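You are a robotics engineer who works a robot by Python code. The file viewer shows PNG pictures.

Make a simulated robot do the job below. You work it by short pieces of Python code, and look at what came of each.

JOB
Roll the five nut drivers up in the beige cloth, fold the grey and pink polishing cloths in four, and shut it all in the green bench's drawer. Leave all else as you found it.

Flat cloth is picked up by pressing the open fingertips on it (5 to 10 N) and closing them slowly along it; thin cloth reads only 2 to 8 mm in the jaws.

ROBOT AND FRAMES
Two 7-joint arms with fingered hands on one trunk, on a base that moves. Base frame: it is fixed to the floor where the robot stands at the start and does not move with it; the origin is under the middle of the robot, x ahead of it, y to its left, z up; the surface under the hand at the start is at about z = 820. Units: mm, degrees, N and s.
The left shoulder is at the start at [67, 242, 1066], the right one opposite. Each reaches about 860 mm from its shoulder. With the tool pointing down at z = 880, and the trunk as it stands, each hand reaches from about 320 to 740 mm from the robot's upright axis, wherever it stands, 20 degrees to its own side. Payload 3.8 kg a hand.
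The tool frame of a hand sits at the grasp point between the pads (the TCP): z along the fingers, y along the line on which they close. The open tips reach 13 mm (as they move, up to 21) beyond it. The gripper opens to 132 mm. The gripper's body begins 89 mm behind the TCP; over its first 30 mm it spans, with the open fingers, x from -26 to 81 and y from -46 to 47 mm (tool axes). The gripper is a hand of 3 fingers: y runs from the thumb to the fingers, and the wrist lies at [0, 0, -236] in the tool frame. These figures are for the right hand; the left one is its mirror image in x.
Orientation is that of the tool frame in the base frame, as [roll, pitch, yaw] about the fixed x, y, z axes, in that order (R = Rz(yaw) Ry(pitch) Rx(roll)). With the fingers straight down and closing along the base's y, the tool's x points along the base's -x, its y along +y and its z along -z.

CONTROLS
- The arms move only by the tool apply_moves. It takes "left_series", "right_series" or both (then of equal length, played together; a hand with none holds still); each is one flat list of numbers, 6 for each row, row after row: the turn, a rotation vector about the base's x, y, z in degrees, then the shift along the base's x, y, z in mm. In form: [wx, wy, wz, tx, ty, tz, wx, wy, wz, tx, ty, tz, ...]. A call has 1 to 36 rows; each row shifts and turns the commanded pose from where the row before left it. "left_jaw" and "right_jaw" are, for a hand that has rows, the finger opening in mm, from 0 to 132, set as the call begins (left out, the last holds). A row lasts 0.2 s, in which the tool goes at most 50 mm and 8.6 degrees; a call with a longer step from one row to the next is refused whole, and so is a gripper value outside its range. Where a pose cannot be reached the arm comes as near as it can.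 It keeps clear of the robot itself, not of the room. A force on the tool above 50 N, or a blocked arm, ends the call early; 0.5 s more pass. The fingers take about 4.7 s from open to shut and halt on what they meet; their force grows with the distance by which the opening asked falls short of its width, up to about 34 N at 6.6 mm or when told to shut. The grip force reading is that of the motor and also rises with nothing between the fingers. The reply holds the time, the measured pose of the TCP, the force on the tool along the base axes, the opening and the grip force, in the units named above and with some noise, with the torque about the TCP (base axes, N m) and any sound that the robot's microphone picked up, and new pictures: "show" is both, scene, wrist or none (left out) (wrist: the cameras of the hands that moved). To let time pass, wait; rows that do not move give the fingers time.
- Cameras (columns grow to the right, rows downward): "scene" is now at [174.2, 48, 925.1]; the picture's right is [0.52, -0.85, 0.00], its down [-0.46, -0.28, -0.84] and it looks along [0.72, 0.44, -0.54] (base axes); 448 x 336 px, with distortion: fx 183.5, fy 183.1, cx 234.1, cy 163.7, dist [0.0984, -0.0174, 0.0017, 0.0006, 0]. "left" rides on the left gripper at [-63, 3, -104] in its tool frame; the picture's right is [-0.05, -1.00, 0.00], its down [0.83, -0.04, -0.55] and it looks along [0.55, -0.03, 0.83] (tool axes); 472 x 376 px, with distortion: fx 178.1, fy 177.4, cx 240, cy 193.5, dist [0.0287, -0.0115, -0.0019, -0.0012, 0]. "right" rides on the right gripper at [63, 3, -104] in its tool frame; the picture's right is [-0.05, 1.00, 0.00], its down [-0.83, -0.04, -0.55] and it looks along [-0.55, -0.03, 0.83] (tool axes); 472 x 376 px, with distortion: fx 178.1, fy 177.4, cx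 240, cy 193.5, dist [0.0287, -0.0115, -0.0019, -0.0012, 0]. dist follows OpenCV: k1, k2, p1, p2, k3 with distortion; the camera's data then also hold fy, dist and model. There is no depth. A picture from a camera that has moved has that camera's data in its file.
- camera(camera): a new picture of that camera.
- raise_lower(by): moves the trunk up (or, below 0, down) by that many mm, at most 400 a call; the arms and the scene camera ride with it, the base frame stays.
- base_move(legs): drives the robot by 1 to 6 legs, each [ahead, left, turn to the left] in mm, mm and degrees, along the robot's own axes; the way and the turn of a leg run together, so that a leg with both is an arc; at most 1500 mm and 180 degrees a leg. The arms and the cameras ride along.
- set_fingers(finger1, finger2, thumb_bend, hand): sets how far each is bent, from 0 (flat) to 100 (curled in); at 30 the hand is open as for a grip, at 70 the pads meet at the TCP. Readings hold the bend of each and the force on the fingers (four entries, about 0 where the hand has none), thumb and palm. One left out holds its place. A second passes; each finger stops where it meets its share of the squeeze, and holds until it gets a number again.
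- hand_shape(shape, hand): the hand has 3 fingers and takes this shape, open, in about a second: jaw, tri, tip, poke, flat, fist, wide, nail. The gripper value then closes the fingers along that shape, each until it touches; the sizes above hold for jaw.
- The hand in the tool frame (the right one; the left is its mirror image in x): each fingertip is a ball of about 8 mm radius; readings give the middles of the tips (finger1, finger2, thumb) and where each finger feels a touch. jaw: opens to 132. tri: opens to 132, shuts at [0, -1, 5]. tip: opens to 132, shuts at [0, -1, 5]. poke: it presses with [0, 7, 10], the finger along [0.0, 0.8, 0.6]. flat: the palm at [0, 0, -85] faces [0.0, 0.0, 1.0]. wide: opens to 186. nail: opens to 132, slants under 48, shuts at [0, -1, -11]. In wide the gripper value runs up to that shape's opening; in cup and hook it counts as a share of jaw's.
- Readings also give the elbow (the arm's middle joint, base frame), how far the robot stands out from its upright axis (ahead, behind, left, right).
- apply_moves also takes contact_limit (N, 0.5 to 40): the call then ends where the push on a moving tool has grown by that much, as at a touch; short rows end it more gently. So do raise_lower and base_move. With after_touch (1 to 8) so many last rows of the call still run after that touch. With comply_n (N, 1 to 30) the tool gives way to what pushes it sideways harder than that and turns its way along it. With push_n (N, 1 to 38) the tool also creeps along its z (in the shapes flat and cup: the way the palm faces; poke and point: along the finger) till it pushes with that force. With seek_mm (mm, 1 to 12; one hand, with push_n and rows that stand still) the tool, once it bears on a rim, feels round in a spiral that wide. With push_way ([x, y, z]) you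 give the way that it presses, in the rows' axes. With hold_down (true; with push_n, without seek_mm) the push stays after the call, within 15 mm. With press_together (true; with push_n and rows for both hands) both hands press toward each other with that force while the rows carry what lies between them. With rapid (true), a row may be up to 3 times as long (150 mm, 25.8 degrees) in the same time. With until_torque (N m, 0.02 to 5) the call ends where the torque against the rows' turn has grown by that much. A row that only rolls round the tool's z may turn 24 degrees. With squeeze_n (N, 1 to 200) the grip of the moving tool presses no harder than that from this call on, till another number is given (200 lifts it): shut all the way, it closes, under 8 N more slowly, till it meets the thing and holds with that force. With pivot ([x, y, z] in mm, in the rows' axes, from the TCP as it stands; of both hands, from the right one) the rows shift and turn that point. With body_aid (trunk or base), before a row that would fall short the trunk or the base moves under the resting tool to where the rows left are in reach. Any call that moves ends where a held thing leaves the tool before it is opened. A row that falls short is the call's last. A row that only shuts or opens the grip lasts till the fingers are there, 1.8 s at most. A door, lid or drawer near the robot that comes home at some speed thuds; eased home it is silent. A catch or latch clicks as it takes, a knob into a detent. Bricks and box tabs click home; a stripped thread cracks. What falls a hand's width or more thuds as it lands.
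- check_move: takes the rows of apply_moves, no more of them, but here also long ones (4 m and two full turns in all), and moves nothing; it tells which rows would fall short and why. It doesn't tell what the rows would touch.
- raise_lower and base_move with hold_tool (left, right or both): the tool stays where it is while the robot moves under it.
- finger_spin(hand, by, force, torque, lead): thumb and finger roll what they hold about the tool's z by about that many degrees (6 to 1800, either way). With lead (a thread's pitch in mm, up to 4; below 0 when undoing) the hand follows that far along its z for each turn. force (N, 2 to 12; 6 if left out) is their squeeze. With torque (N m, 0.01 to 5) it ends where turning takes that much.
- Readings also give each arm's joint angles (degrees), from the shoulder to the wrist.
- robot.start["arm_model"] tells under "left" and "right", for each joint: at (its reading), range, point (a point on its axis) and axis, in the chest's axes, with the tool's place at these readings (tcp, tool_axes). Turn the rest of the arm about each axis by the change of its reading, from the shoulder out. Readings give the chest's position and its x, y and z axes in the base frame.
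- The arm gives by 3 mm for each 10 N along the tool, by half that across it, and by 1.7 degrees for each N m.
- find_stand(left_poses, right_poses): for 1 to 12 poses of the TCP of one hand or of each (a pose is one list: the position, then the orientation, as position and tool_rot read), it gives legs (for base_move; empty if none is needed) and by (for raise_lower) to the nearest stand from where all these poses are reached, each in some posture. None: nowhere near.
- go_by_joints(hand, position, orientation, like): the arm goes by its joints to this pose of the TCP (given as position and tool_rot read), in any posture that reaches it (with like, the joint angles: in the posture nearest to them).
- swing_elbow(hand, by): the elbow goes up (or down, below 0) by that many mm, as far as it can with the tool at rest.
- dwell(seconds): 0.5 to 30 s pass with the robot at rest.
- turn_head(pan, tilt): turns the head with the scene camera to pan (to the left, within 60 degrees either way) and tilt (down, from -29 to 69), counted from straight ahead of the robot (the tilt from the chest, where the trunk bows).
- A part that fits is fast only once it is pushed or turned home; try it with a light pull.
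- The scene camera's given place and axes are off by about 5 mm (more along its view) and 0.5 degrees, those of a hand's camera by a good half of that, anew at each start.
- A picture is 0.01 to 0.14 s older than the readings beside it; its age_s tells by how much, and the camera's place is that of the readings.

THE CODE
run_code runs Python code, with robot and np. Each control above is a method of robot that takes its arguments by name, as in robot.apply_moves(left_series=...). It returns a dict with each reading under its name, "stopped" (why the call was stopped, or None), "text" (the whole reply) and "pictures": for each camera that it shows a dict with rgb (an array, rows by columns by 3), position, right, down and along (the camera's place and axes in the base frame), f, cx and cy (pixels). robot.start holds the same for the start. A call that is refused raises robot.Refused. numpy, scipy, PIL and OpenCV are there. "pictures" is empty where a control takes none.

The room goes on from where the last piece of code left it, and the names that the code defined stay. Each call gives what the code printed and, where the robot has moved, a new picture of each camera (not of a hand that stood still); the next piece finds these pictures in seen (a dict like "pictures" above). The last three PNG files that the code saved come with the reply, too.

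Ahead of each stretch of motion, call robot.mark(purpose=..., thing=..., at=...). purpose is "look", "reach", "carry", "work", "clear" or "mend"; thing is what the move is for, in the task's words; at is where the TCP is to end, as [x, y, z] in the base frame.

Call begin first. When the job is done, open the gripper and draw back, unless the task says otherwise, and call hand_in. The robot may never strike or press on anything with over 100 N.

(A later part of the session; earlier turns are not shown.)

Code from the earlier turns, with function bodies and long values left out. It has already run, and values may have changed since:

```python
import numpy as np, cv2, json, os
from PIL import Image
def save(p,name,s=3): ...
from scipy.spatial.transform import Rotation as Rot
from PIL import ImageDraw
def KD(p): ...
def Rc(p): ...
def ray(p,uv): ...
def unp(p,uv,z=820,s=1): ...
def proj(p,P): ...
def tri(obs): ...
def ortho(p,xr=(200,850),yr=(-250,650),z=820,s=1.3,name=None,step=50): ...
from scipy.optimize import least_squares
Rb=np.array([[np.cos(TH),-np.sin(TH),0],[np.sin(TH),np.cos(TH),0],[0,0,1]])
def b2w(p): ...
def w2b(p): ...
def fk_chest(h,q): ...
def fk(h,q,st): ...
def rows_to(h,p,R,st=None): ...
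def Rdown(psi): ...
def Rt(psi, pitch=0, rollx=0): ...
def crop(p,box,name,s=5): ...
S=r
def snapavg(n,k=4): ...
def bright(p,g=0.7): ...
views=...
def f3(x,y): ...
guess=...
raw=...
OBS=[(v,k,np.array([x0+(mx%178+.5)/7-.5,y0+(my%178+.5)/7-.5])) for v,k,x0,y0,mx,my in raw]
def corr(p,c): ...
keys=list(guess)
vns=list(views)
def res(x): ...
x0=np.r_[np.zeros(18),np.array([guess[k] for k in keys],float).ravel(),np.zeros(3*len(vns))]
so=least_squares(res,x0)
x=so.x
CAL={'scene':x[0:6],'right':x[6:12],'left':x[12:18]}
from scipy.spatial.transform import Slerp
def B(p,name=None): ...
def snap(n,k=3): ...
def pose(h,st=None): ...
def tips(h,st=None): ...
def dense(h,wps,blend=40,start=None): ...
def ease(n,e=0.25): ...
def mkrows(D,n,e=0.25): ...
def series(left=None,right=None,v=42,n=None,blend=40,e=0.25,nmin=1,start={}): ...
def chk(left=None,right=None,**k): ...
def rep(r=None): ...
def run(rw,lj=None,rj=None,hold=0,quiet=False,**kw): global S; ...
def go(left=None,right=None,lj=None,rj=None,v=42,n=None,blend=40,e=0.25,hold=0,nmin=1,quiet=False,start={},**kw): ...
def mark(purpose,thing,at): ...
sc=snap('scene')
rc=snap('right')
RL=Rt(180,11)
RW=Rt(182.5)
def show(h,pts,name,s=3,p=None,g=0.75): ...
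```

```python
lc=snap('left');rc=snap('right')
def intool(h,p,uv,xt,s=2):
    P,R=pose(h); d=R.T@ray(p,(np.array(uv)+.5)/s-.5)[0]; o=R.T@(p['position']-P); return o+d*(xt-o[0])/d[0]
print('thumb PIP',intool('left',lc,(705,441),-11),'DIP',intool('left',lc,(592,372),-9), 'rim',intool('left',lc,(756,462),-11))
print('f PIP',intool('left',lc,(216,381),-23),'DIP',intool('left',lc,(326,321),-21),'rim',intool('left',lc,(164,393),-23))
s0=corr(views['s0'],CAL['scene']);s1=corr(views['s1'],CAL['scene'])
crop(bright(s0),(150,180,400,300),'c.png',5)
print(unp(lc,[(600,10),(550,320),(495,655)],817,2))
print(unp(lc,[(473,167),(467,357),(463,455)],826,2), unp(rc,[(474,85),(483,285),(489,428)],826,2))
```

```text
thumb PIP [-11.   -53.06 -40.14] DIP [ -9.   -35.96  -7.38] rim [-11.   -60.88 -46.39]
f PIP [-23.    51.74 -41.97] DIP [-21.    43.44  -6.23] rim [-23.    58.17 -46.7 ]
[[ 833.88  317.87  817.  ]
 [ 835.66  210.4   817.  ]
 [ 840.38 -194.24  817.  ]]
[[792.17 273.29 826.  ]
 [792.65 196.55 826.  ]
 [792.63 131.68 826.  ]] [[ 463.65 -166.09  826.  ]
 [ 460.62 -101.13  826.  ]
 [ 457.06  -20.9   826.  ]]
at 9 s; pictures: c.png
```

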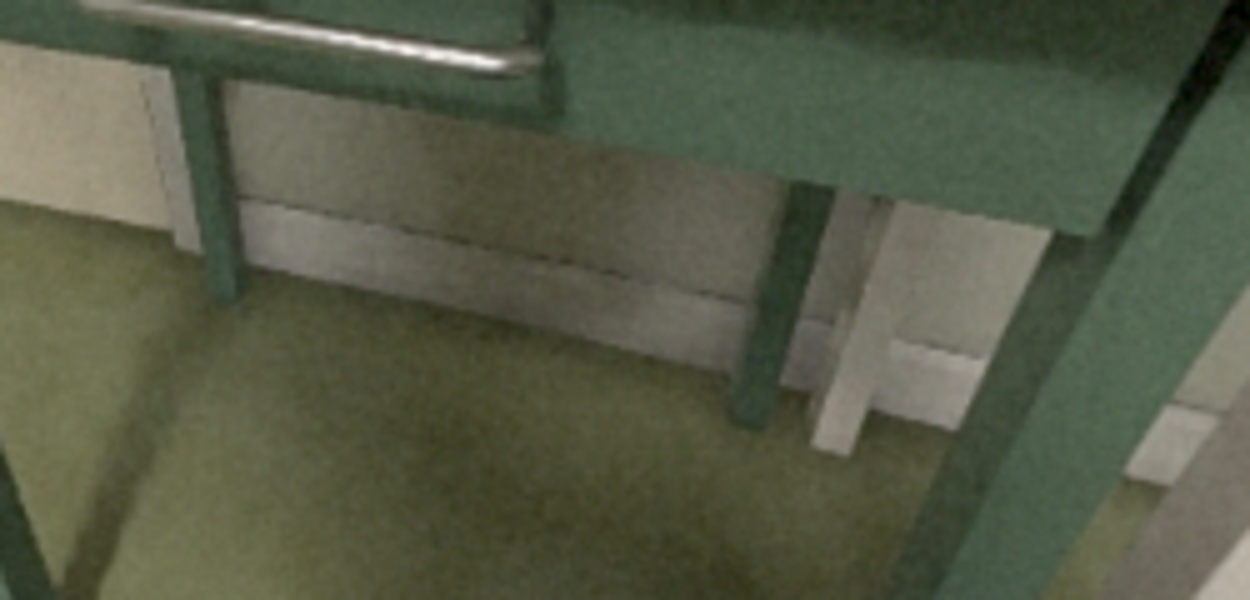

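```python
f=lambda x,y:(150+(x+.5)/5-.5,180+(y+.5)/5-.5)
print(unp(s0,[f(260,270),f(500,322),f(700,368),f(940,428),f(1160,484)],0))
print(unp(s0,[f(228,305),f(748,432)],0))
print(unp(s0,[f3(478,955)],0))
```

```text
[[ 820.31  356.09    0.  ]
 [ 822.     72.78    0.  ]
 [ 824.3  -138.05    0.  ]
 [ 825.08 -360.33    0.  ]
 [ 826.36 -537.89    0.  ]]
[[ 770.13  373.1     0.  ]
 [ 769.62 -181.69    0.  ]]
[[430.15 367.91   0.  ]]
at 9 s; pictures: none, as the robot has not moved
```

```python
mark("reach","white and red nut drivers",[460,-80,830])
RL=Rt(180,12)
go(left=[([788,218,839],RL)],right=[([460,-80,837],RW)],lj=29,rj=30,v=14)
go(right=[[460,-80,825]],v=3,e=0,contact_limit=2.5)
show('left',list(tips('left')),'l.png',2);show('right',list(tips('right')),'r.png',2)
```

```text
t 9.9 stopped: None {}
  left [787.6 217.4 839.4] z [ 0.21  0.   -0.98] y [-0.98  0.   -0.21] F [-0.1  0.6  0.6] open 27.9 grip 0.1 ff [0.0, 0.0, 0.0, 0.0, 0.0, 0.0] tipz [830.1 830.3 840.5] q [71, 25, -52, 58, -125, 82, 41]
  right [459.8 -79.5 836.8] z [ 0.  0. -1.] y [-1.   -0.04 -0.  ] F [-0.  -0.1 -0.1] open 29.1 grip 0.1 ff [0.0, 0.0, 0.0, 0.1, 0.1, 0.1] tipz [830.9 830.6 832.5] q [60, 63, -72, 135, 68, -83, -98]
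t 11.0 stopped: stopped in row 3 (right hand): the force on the tool changed by as much as was asked; the commanded pose now lies on the row's line, as far along as the tool got {}
  left [787.4 217.4 839.3] z [ 0.21  0.   -0.98] y [-0.98  0.   -0.21] F [0.1 0.4 0.5] open 28.1 grip 0.0 ff [0.1, 0.1, 0.1, 0.0, 0.1, 0.0] tipz [830.  830.2 840.4] q [71, 25, -52, 58, -125, 82, 41]
  right [460.2 -80.7 832.5] z [ 0.  0. -1.] y [-1.   -0.04 -0.  ] F [-0.2 -0.3  0.2] open 30.2 grip 0.0 ff [0.0, 0.0, 0.0, 0.0, 0.2, 0.1] tipz [826.6 826.3 828.2] q [60, 63, -72, 134, 67, -83, -98]
at 11 s; pictures: scene, right, left, l.png, r.png
```

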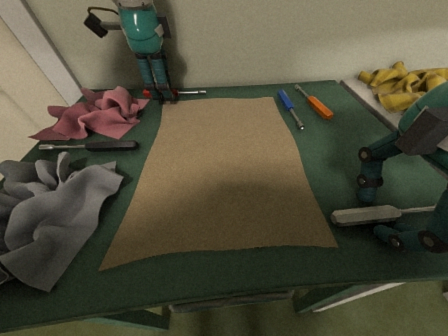

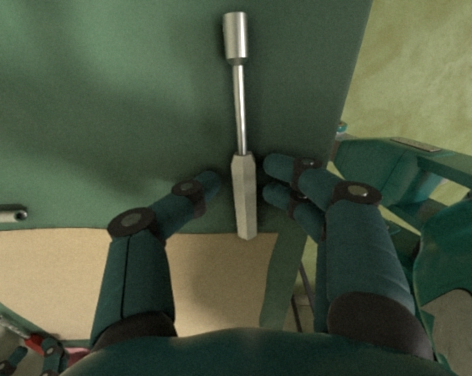

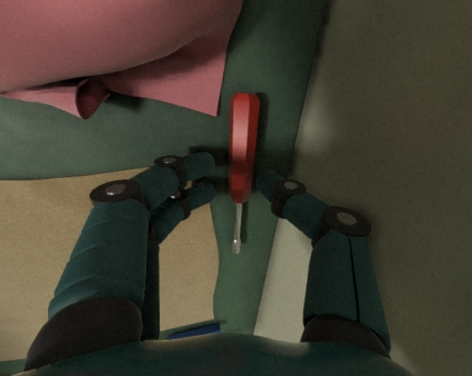

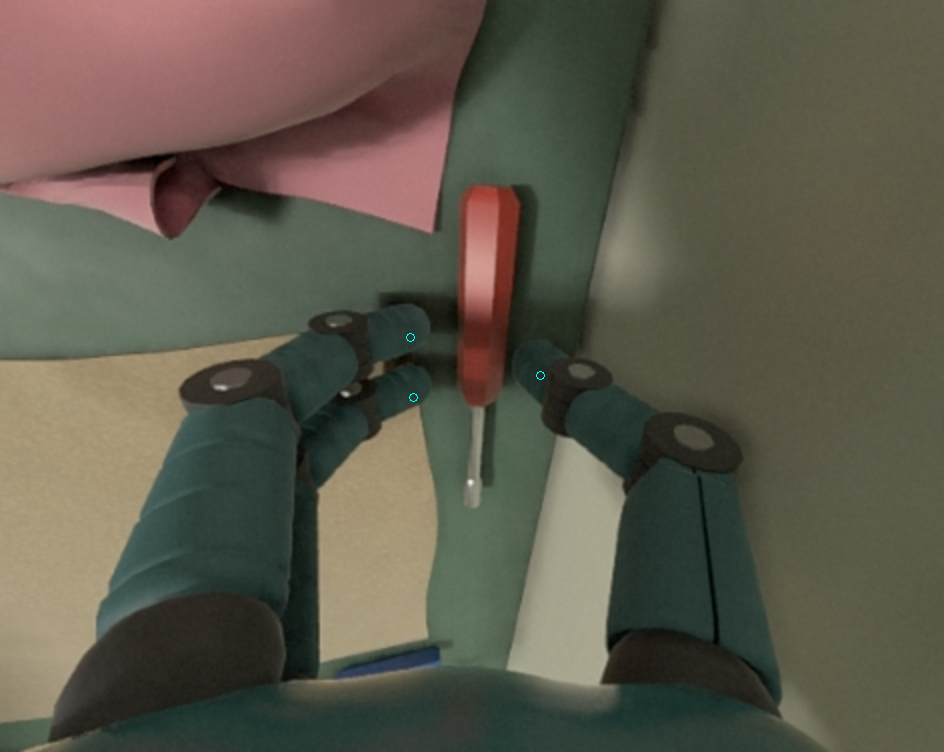

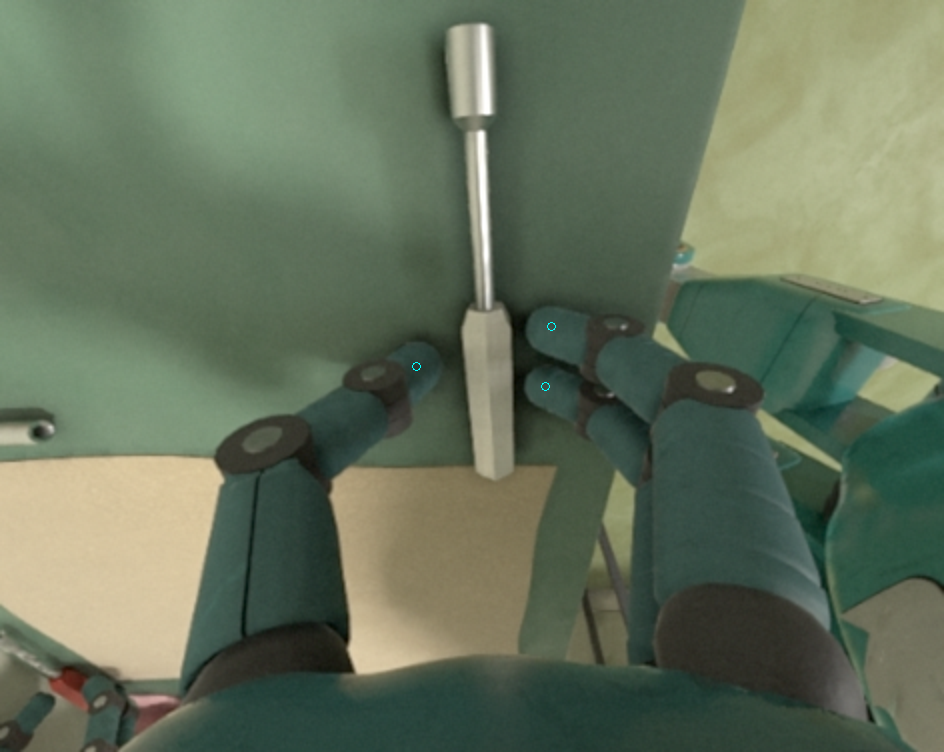

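```python
ZT=817.5
mark("reach","white and red nut drivers",[460,-80,832])
go(left=[[789.5,218,835]],right=[[460.2,-80.7,832]],lj=0,rj=0,n=2,e=0,hold=3,squeeze_n=12)
show('left',list(tips('left')),'l.png',2);show('right',list(tips('right')),'r.png',2)
```

```text
t 13.0 stopped: None {}
  left [789.4 218.1 837.7] z [ 0.21  0.   -0.98] y [-0.98  0.   -0.21] F [-0.2 -0.3  2.3] open 8.8 grip 5.3 ff [2.3, 2.3, 0.0, 0.0, 5.8, 0.0] tipz [830.8 830.5 837.2] q [71, 24, -52, 57, -125, 82, 40]
  right [461.  -80.5 833.1] z [ 0.  0. -1.] y [-1.   -0.04 -0.  ] F [-0.2 -0.2  2.4] open 14.7 grip 12.4 ff [5.5, 5.2, 0.0, 0.0, 10.5, 0.0] tipz [828.5 828.3 829.5] q [60, 63, -72, 134, 67, -83, -98]
at 13 s; pictures: scene, right, left, l.png, r.png
```

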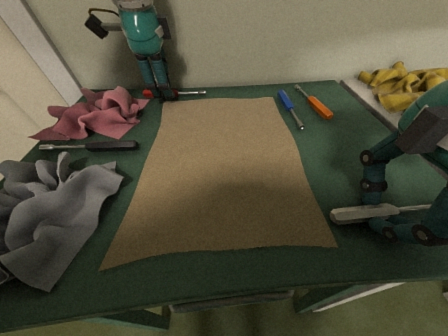

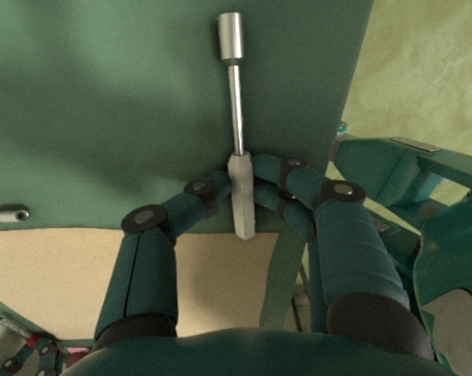

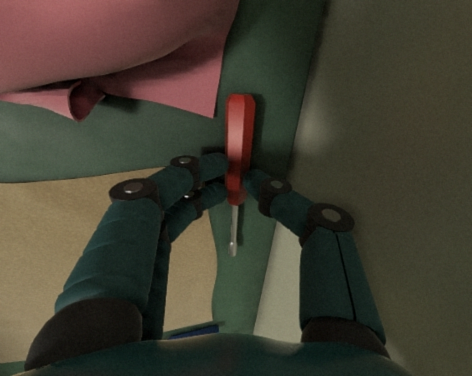

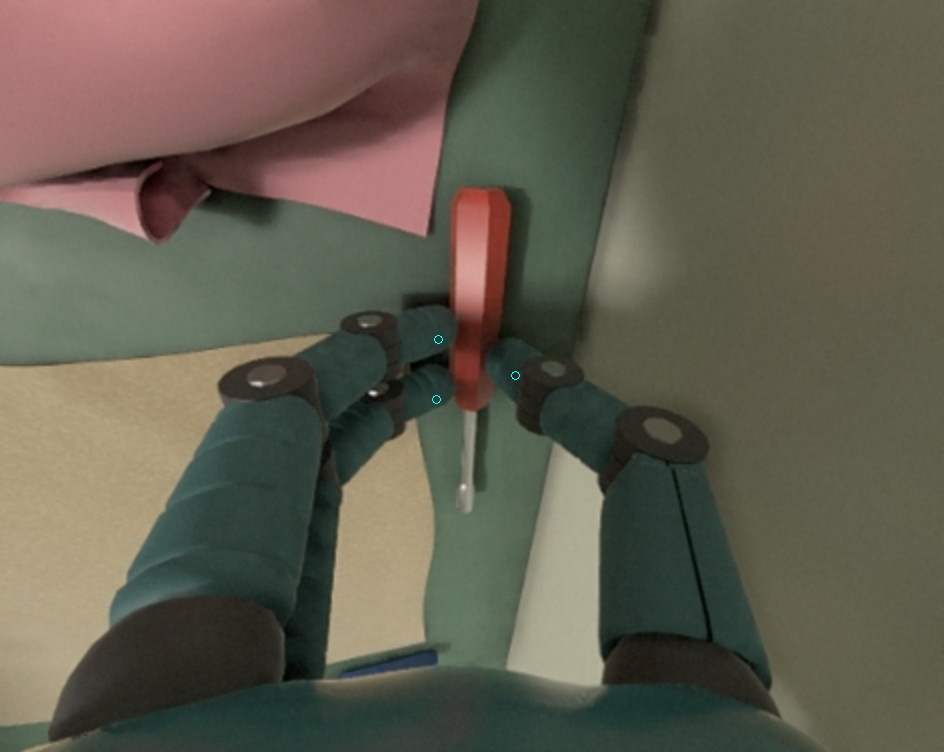

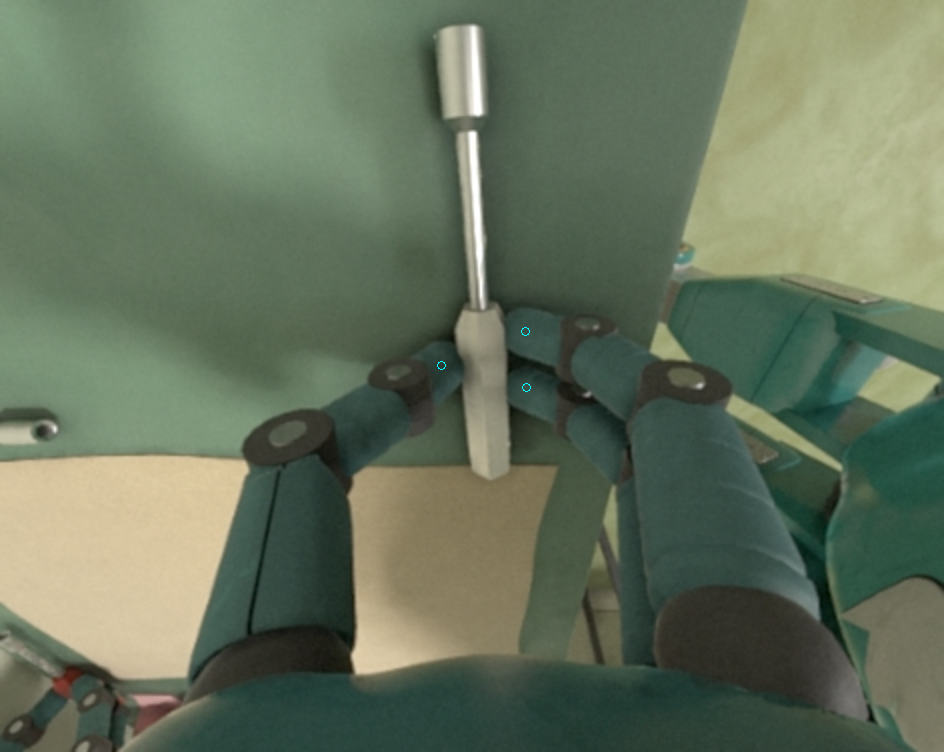

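```python
mark("carry","white and red nut drivers",[609,125,833])
go(left=[[784,218,852]],right=[[461,-80.5,850]],v=5,e=0)
show('left',list(tips('left')),'l.png',2);show('right',list(tips('right')),'r.png',2)
```

```text
t 14.1 stopped: stopped in row 4 (left hand): the held thing left the tool; the commanded pose is now the measured one {}
  left [784.9 217.9 851.8] z [ 0.21  0.01 -0.98] y [-0.98  0.   -0.21] F [0.3 0.  0.3] open 1.6 grip 0.0 ff [0.1, 0.1, 0.0, 0.0, 0.1, 0.0] tipz [846.6 845.6 849.8] q [71, 26, -51, 60, -125, 84, 42]
  right [460.4 -80.5 848.3] z [ 0.  0. -1.] y [-1.   -0.04 -0.  ] F [-0.1 -0.1 -0.3] open 14.7 grip 11.7 ff [5.1, 5.0, 0.1, 0.0, 9.6, 0.0] tipz [843.6 843.4 844.8] q [61, 64, -71, 136, 70, -84, -97]
at 14 s; pictures: scene, right, left, l.png, r.png
```

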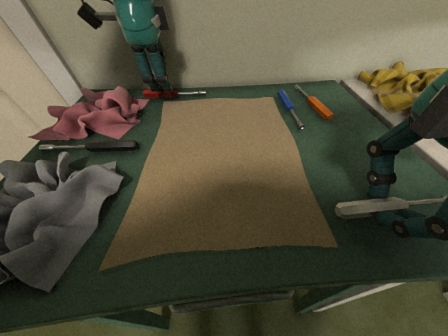

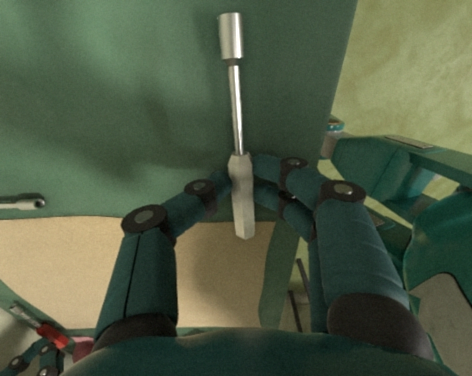

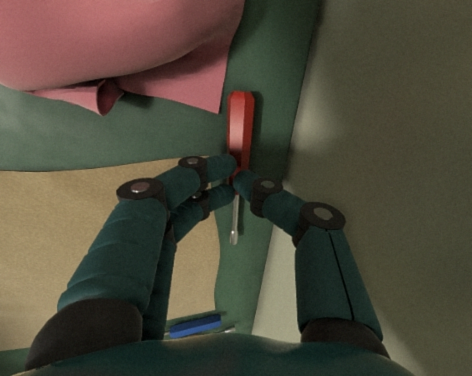

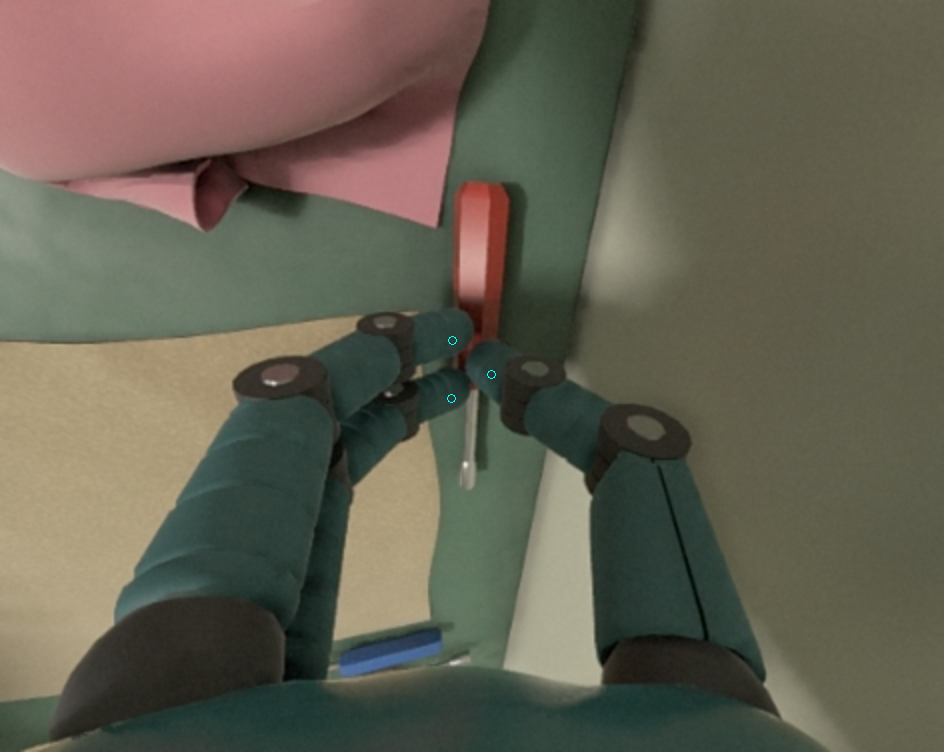

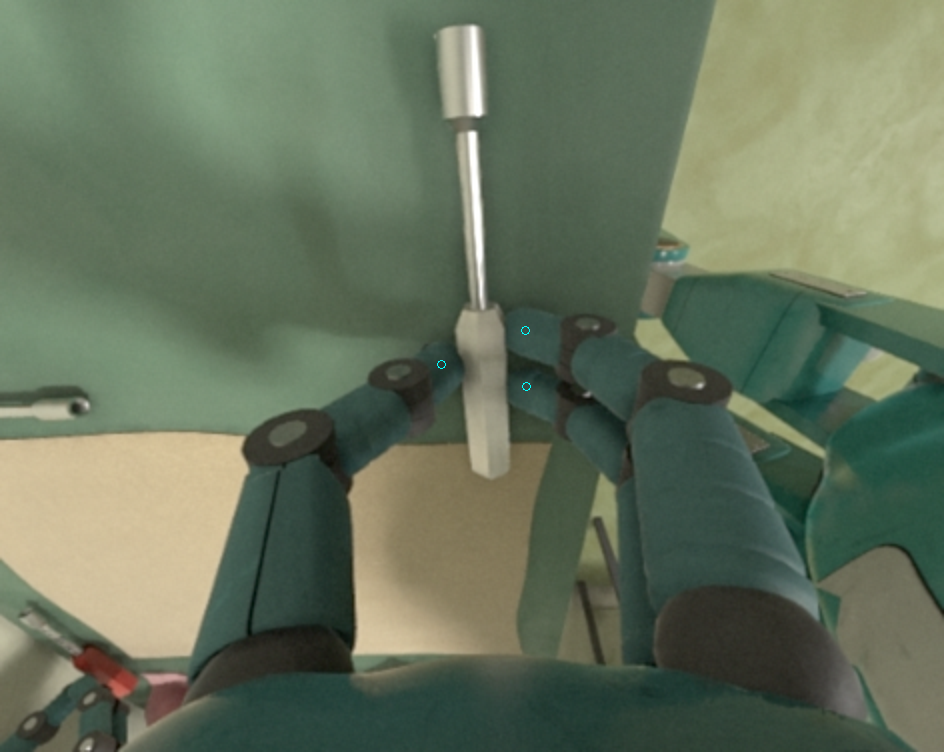

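```python
lc=snap('left');rc=snap('right')
def inz(h,p,uv,zt,s=2):
    P,R=pose(h); d=R.T@ray(p,(np.array(uv)+.5)/s-.5)[0]; o=R.T@(p['position']-P); return o+d*(zt-o[2])/d[2]
print([inz('right',rc,uv,7).round(1) for uv in[(461,28),(478,308),(490,472)]])
print(unp(lc,[(482,184),(474,385),(467,485)],826,2))
print(chk(left=[([783,220,833],Rt(180,5))]))
```

```text
[array([85.3, -1.5,  7. ]), array([19.7, -1.3,  7. ]), array([-58.3,   0. ,   7. ])]
[[789.93 273.57 826.  ]
 [790.66 198.41 826.  ]
 [789.72 135.19 826.  ]]
every row is in reach
at 14 s; pictures: scene
```

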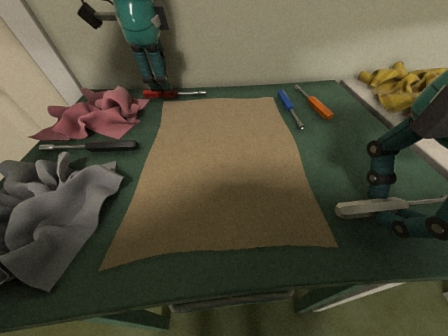

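```python
mark("carry","white nut driver",[608,125,835])
RL=Rt(180,7)
go(left=[[786,220,852],([786,220,851],Rt(180,10)),([785,220,840],RL)],right=[[480,-50,872],([590,105,868],Rt(180.5)),[608,125,850],[608,125,836]],lj=30,v=30,blend=30)
mark("mend","red nut driver",[784,220,832])
go(left=[[783.5,220,826]],v=3,e=0,contact_limit=3)
show('left',list(tips('left')),'l.png',2);show('right',list(tips('right')),'r.png',2)
```

```text
t 17.6 stopped: None {}
  left [784.7 220.  839.8] z [ 0.13  0.   -0.99] y [-0.99  0.   -0.13] F [0.2 0.2 0.3] open 29.0 grip 0.0 ff [0.1, 0.0, 0.1, 0.0, 0.0, 0.0] tipz [831.6 831.1 838.5] q [73, 23, -51, 51, -122, 85, 37]
  right [608.3 125.2 837.8] z [ 0.01 -0.   -1.  ] y [-1.   -0.01 -0.01] F [-0.1 -0.1  0. ] open 14.8 grip 11.5 ff [5.5, 4.9, 0.0, 0.0, 10.1, 0.1] tipz [833.1 832.9 834.3] q [78, 23, -72, 85, 73, -86, -105]
t 18.9 stopped: stopped in row 4 (left hand): the force on the tool changed by as much as was asked; the commanded pose now lies on the row's line, as far along as the tool got {}
  left [784.1 219.9 835.8] z [ 0.13  0.   -0.99] y [-0.99  0.   -0.13] F [-0.1  0.   0.8] open 29.1 grip 0.1 ff [0.1, 0.1, 0.0, 0.0, 0.1, 0.1] tipz [827.6 827.6 834.5] q [73, 23, -51, 51, -122, 84, 37]
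  right [608.2 125.3 837.7] z [ 0.01 -0.   -1.  ] y [-1.   -0.01 -0.01] F [ 0.2  0.3 -0.3] open 14.8 grip 12.2 ff [5.4, 4.9, 0.0, 0.1, 10.2, 0.1] tipz [833.  832.8 834.2] q [78, 23, -72, 85, 73, -86, -105]
at 19 s; pictures: scene, right, left, l.png, r.png
```

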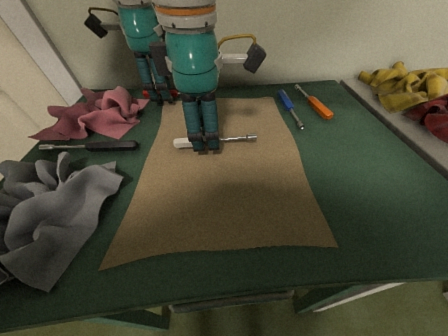

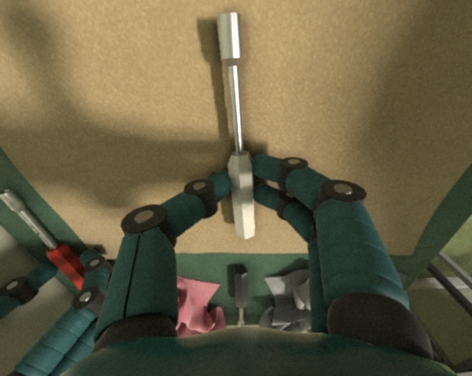

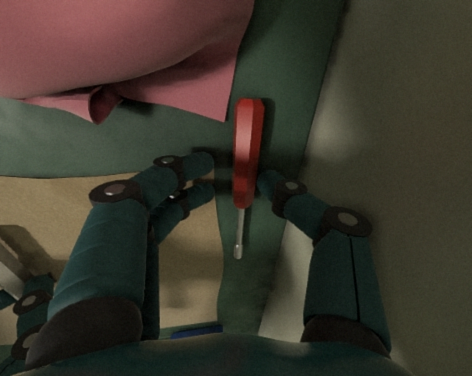

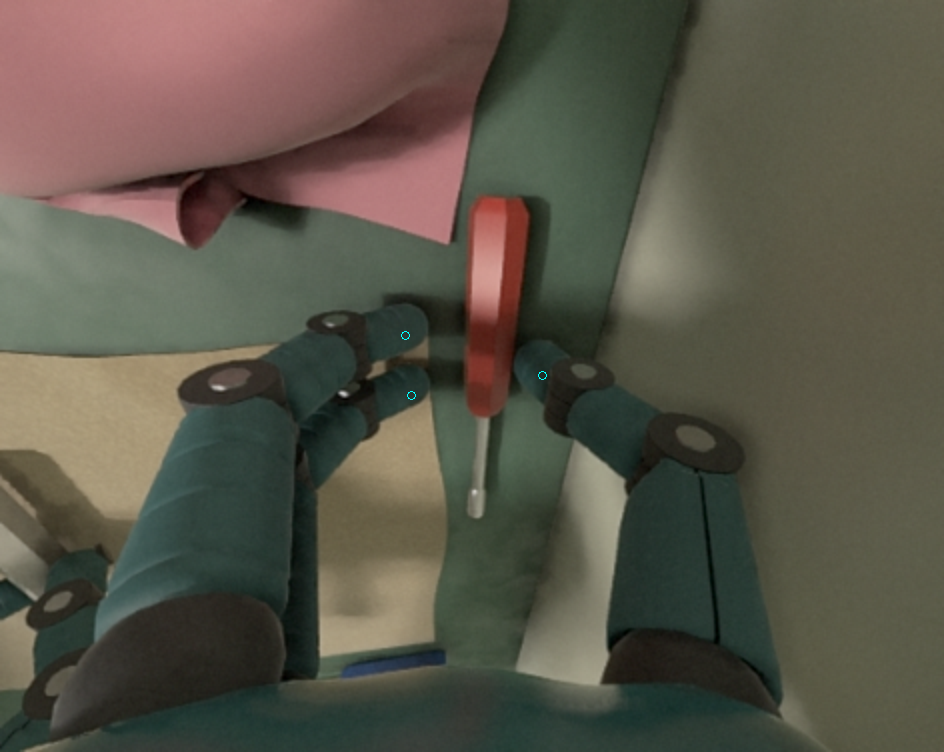

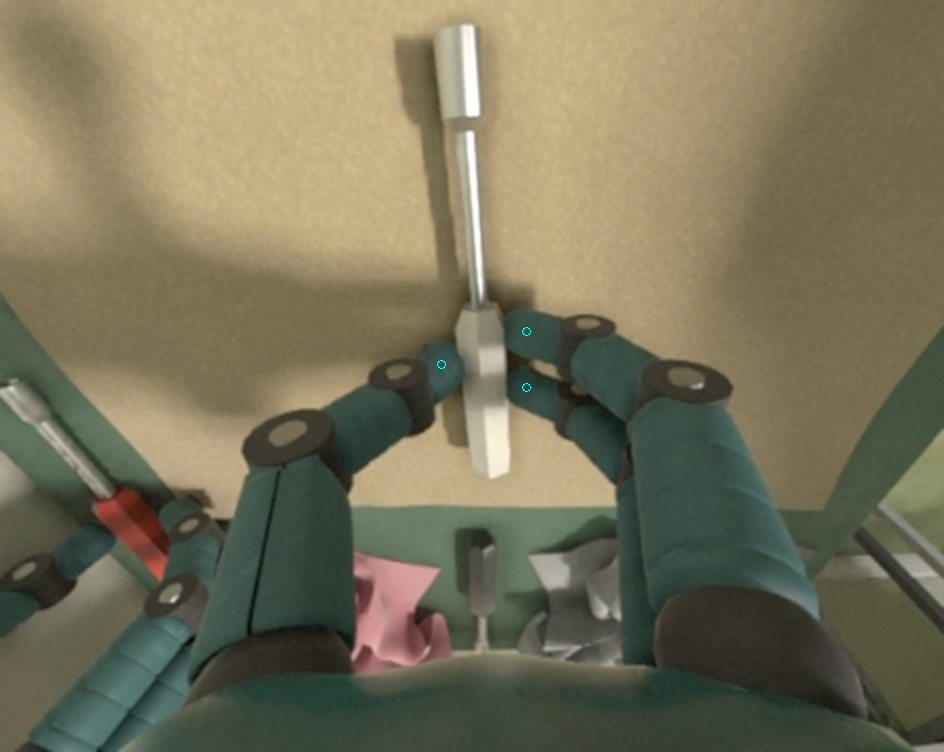

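```python
mark("mend","red nut driver",[782,220,833])
go(left=[([782,220,833.3],Rt(180,2.5))],right=[[608.2,125.3,835.5]],lj=22,n=3,e=0)
go(left=[pose('left')[0]],right=[pose('right')[0]],lj=0,rj=28,n=1,hold=2,squeeze_n=12)
show('left',list(tips('left')),'l.png',2);show('right',list(tips('right')),'r.png',2)
```

```text
t 20.0 stopped: None {}
  left [782.2 220.  834.6] z [ 0.04 -0.   -1.  ] y [-1.   -0.   -0.04] F [ 0.4 -0.   0.4] open 20.3 grip 0.1 ff [0.0, 0.1, 0.0, 0.1, 0.0, 0.1] tipz [828.3 828.8 830.9] q [76, 19, -51, 41, -119, 86, 31]
  right [608.4 125.1 837.3] z [ 0.01 -0.   -1.  ] y [-1.   -0.01 -0.01] F [ 0.1  0.2 -0.6] open 14.8 grip 12.0 ff [5.5, 4.9, 0.0, 0.0, 10.1, 0.0] tipz [832.6 832.4 833.8] q [78, 23, -72, 84, 73, -86, -105]
t 21.7 stopped: None {}
  left [782.4 220.3 834.5] z [ 0.04 -0.   -1.  ] y [-1.   -0.   -0.04] F [0.3 0.5 0.5] open 10.7 grip 11.5 ff [5.4, 6.4, 0.0, 0.0, 12.2, 0.0] tipz [828.5 828.1 831.6] q [76, 19, -51, 41, -119, 86, 31]
  right [608.5 125.2 837.5] z [ 0.01 -0.   -1.  ] y [-1.   -0.01 -0.01] F [ 0.1 -0.1 -0.1] open 27.2 grip 0.1 ff [0.1, 0.1, 0.0, 0.0, 0.1, 0.0] tipz [832.2 832.1 833.7] q [78, 23, -72, 85, 73, -86, -105]
at 22 s; pictures: scene, right, left, l.png, r.png
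```

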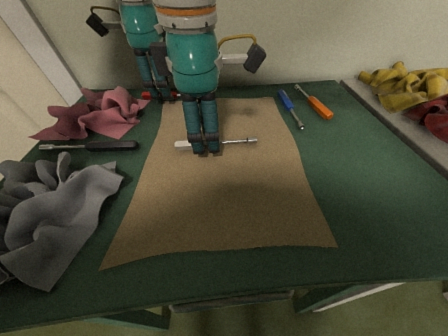

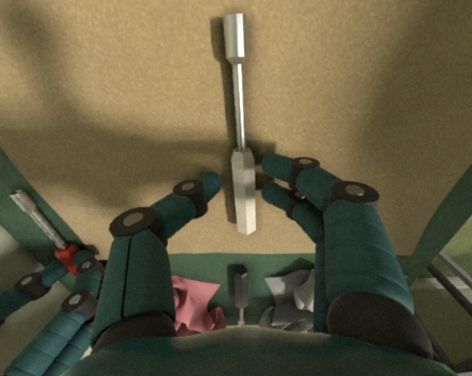

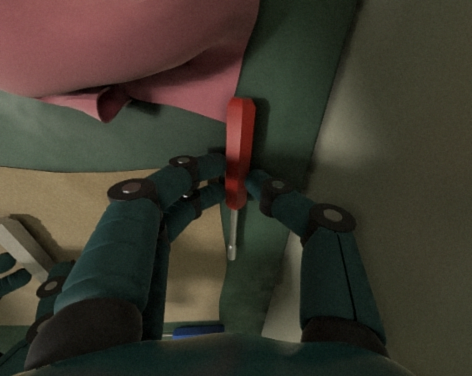

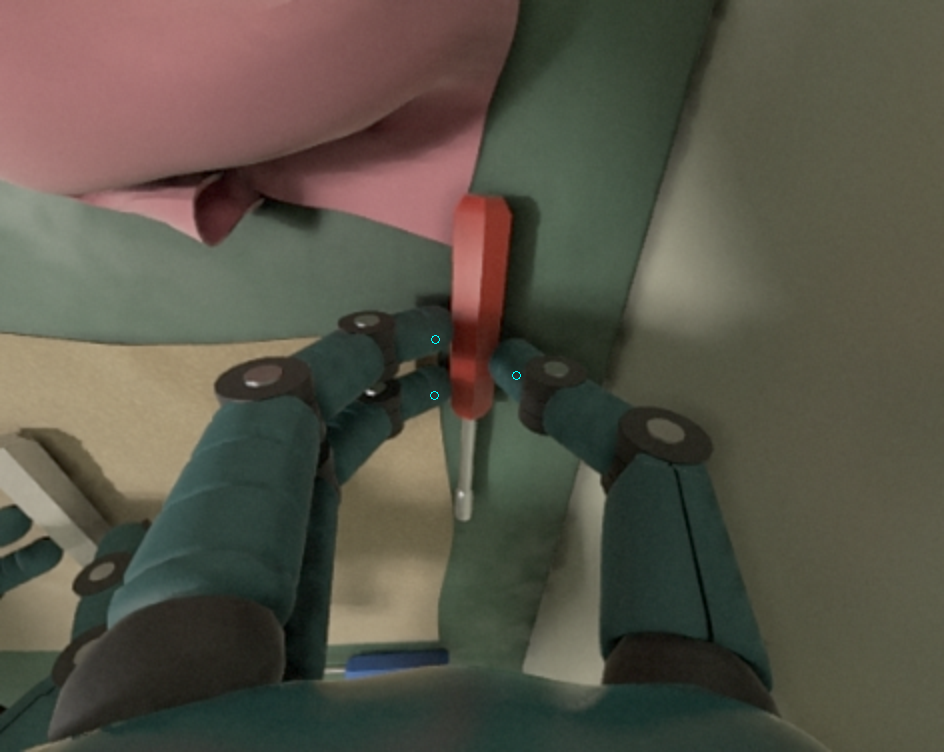

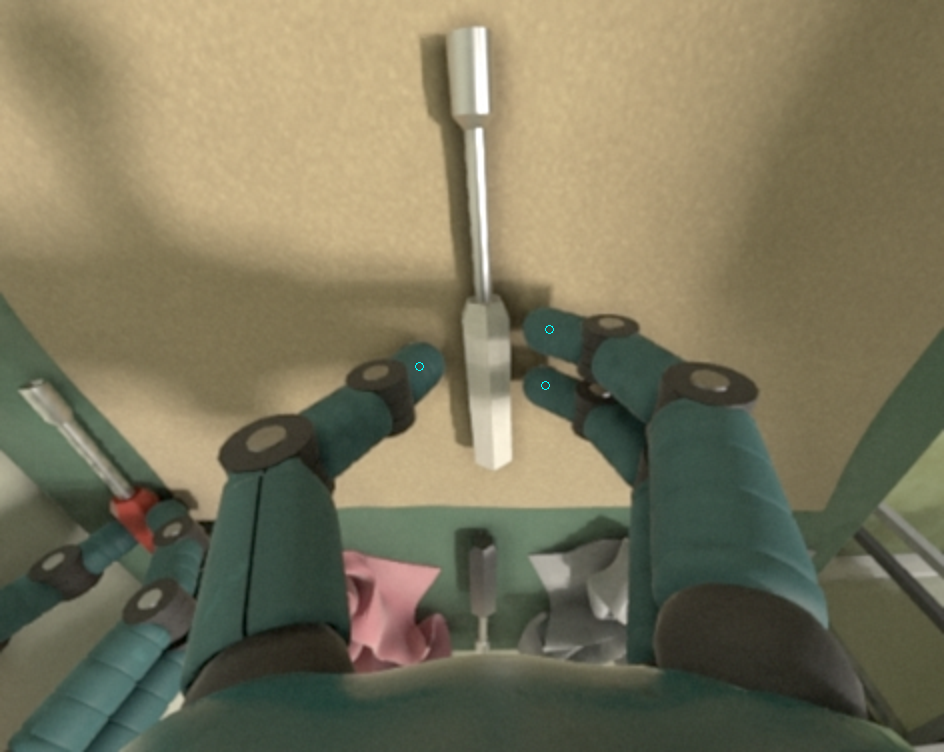

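```python
lc=snap('left');rc=snap('right')
print([inz('left',lc,uv,8).round(1) for uv in[(484,199),(470,415),(463,516)]])
print(unp(rc,[(469,30),(484,300),(494,463)],827,2))
mark("carry","red nut driver",[645,127,838])
RB=Rt(90.8)
a=series(left=[[778,219,850],[765,215,866]],right=[[608,122,870],([640,70,885],Rt(160))],v=12,blend=25,n=9)
b=series(left=[([680,140,868],Rt(180,-6)),([645,127,856],Rt(180,-11)),[645,127,843]],right=[([712,-40,880],Rt(100)),([722,-49.5,862],RB)],n=13,blend=30,start={'left':(np.array([765,215,866.]),pose('left')[1]),'right':(np.array([640,70,885.]),Rt(160))})
rw={h:np.r_[a[h],b[h]] for h in a}
print(np.linalg.norm(rw['right'][:,:3],axis=1).max())
run(rw,rj=32)
show('left',list(tips('left')),'l.png',2);show('right',list(tips('right'))+[[702,-50,826],[778,-48.5,826],[722,-49.5,826]],'r.png',2)
```

```text
[array([-53.2,  -0.1,   8. ]), array([21.8,  0.8,  8. ]), array([84.5,  1.7,  8. ])]
[[609.29  39.35 827.  ]
 [607.92 103.9  827.  ]
 [605.78 181.02 827.  ]]
6.452214452214465
t 26.7 stopped: None {}
  left [645. 127. 843.] z [-0.19 -0.   -0.98] y [-0.98 -0.    0.19] F [-0.5 -0.3  0.2] open 10.7 grip 12.0 ff [5.1, 6.3, 0.0, 0.0, 11.9, 0.1] tipz [840.3 840.  836.8] q [71, 18, -54, 66, -110, 100, 56]
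  right [721.8 -49.8 862.1] z [ 0. -0. -1.] y [-0.01  1.   -0.  ] F [-0.   0.3  0.3] open 30.9 grip 0.1 ff [0.1, 0.0, 0.0, 0.0, 0.0, 0.1] tipz [856.4 857.7 858.2] q [73, 38, -60, 71, 74, -90, -46]
at 27 s; pictures: scene, right, left, l.png, r.png
```

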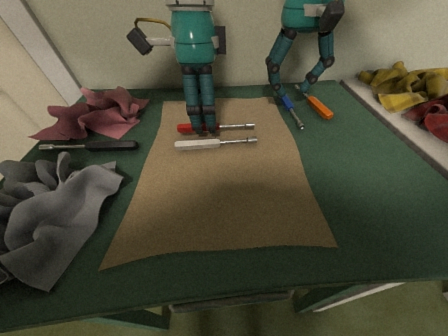

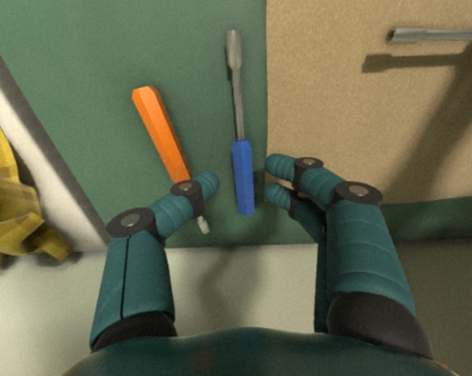

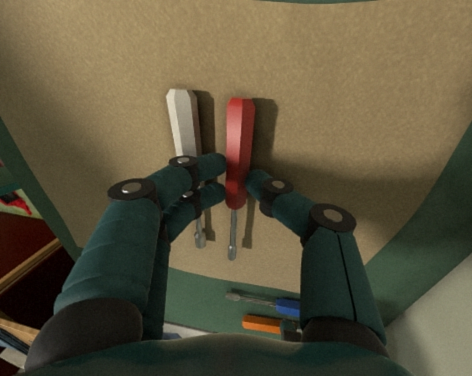

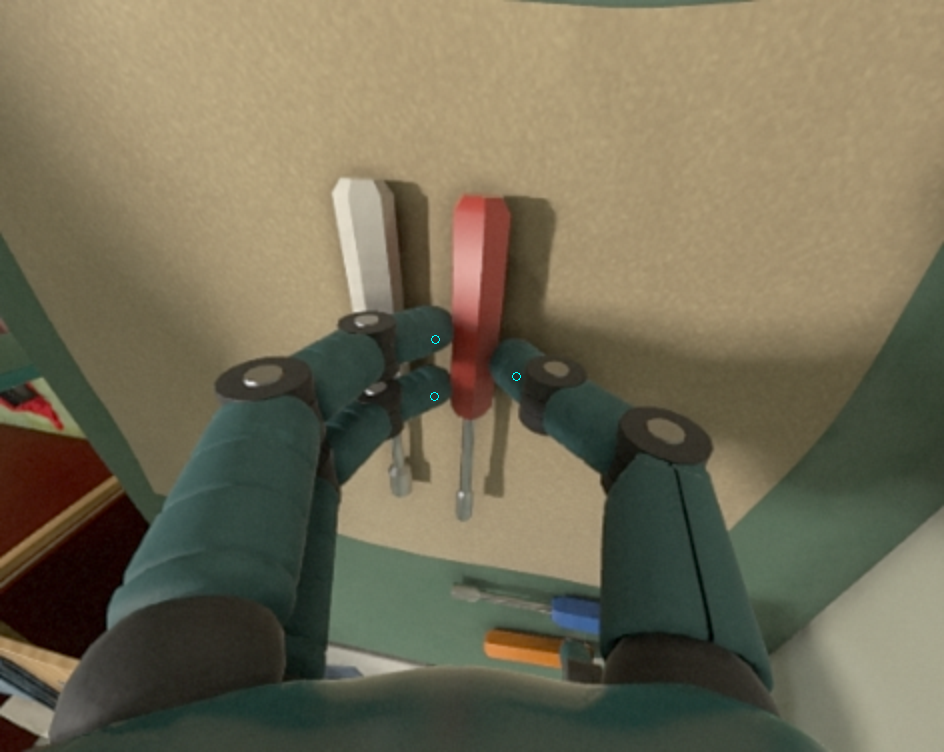

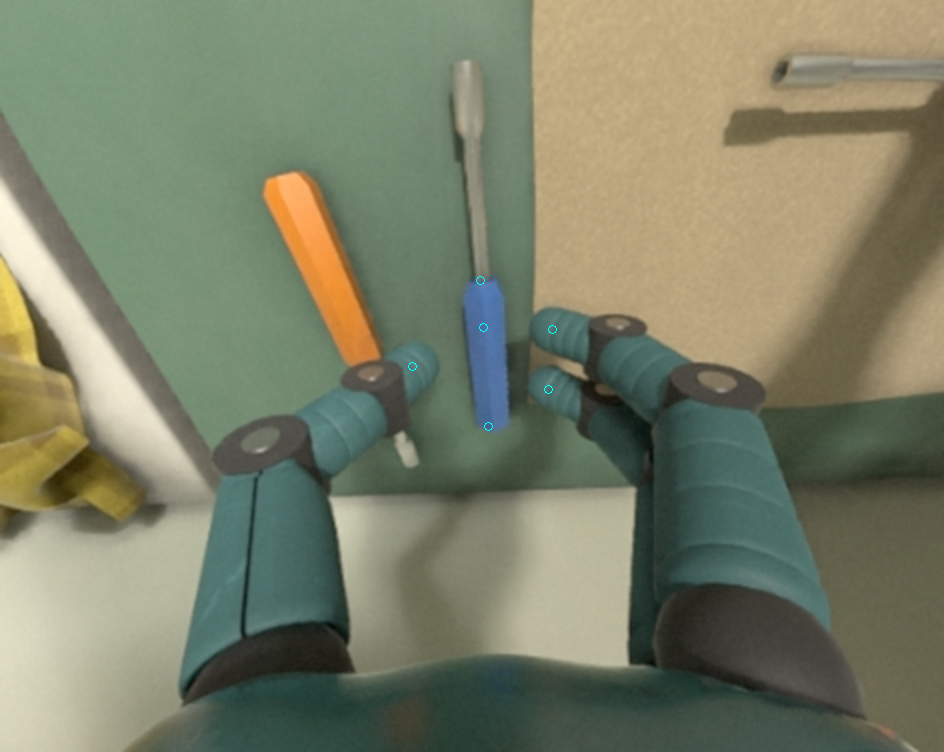

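```python
lc=snap('left');rc=snap('right')
print(unp(lc,[(362,183),(401,490)],827,2), unp(rc,[(467,62),(484,282),(493,428)],826,2))
mark("carry","red nut driver",[646,127,838])
go(left=[([646,127,837.5],Rt(180,-11))],right=[([722,-48.5,835],Rt(90))],rj=26,v=8)
mark("reach","blue nut driver",[722,-48.5,831])
go(right=[[722,-48.5,826]],v=3,e=0,contact_limit=2.5)
go(left=[pose('left')[0]],right=[pose('right')[0]],lj=22,rj=0,n=1,hold=2,squeeze_n=12)
show('left',list(tips('left')),'l.png',2);show('right',list(tips('right')),'r.png',2)
```

```text
[[604.62 180.8  827.  ]
 [606.94  42.61 827.  ]] [[637.96 -51.33 826.  ]
 [702.58 -48.52 826.  ]
 [778.76 -46.34 826.  ]]
t 28.0 stopped: None {}
  left [646.2 127.1 837.6] z [-0.19  0.   -0.98] y [-0.98 -0.    0.19] F [-0.3 -0.2  0.1] open 10.7 grip 12.0 ff [5.2, 6.3, 0.0, 0.0, 11.9, 0.0] tipz [834.9 834.6 831.4] q [71, 18, -54, 65, -110, 100, 55]
  right [722.5 -48.6 835.4] z [ 0. -0. -1.] y [-0.01  1.   -0.  ] F [-0.   0.2  0.2] open 27.6 grip 0.0 ff [0.1, 0.1, 0.0, 0.0, 0.0, 0.0] tipz [829.9 830.1 831.2] q [72, 36, -62, 69, 73, -86, -46]
t 29.4 stopped: stopped in row 4 (right hand): the force on the tool changed by as much as was asked; the commanded pose now lies on the row's line, as far along as the tool got {}
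  left [645.9 127.1 837.5] z [-0.19 -0.   -0.98] y [-0.98 -0.    0.19] F [-0.5 -0.2  0.2] open 10.7 grip 11.8 ff [5.2, 6.3, 0.1, 0.1, 11.9, 0.1] tipz [834.8 834.5 831.3] q [71, 18, -54, 65, -110, 100, 55]
  right [722.4 -48.3 830.6] z [ 0. -0. -1.] y [-0.01  1.   -0.  ] F [-0.3 -0.1  1.9] open 26.9 grip 0.1 ff [0.0, 0.1, 0.0, 0.0, 0.0, 0.1] tipz [825.1 825.5 826.5] q [71, 36, -62, 68, 73, -86, -46]
t 31.8 stopped: None {}
  left [647.1 127.1 840.6] z [-0.19 -0.   -0.98] y [-0.98 -0.    0.19] F [ 0.  -0.2  0.3] open 23.1 grip 0.1 ff [0.0, 0.1, 0.1, 0.0, 0.0, 0.0] tipz [838.2 839.5 832.9] q [72, 18, -54, 65, -110, 100, 55]
  right [722.4 -48.3 830.7] z [ 0. -0. -1.] y [-0.01  1.   -0.  ] F [-0.2  0.3  0.1] open 14.0 grip 12.1 ff [4.7, 5.8, 0.0, 0.1, 10.4, 0.1] tipz [826.1 825.8 826.2] q [71, 36, -62, 68, 73, -86, -46]
at 32 s; pictures: scene, right, left, l.png, r.png
```

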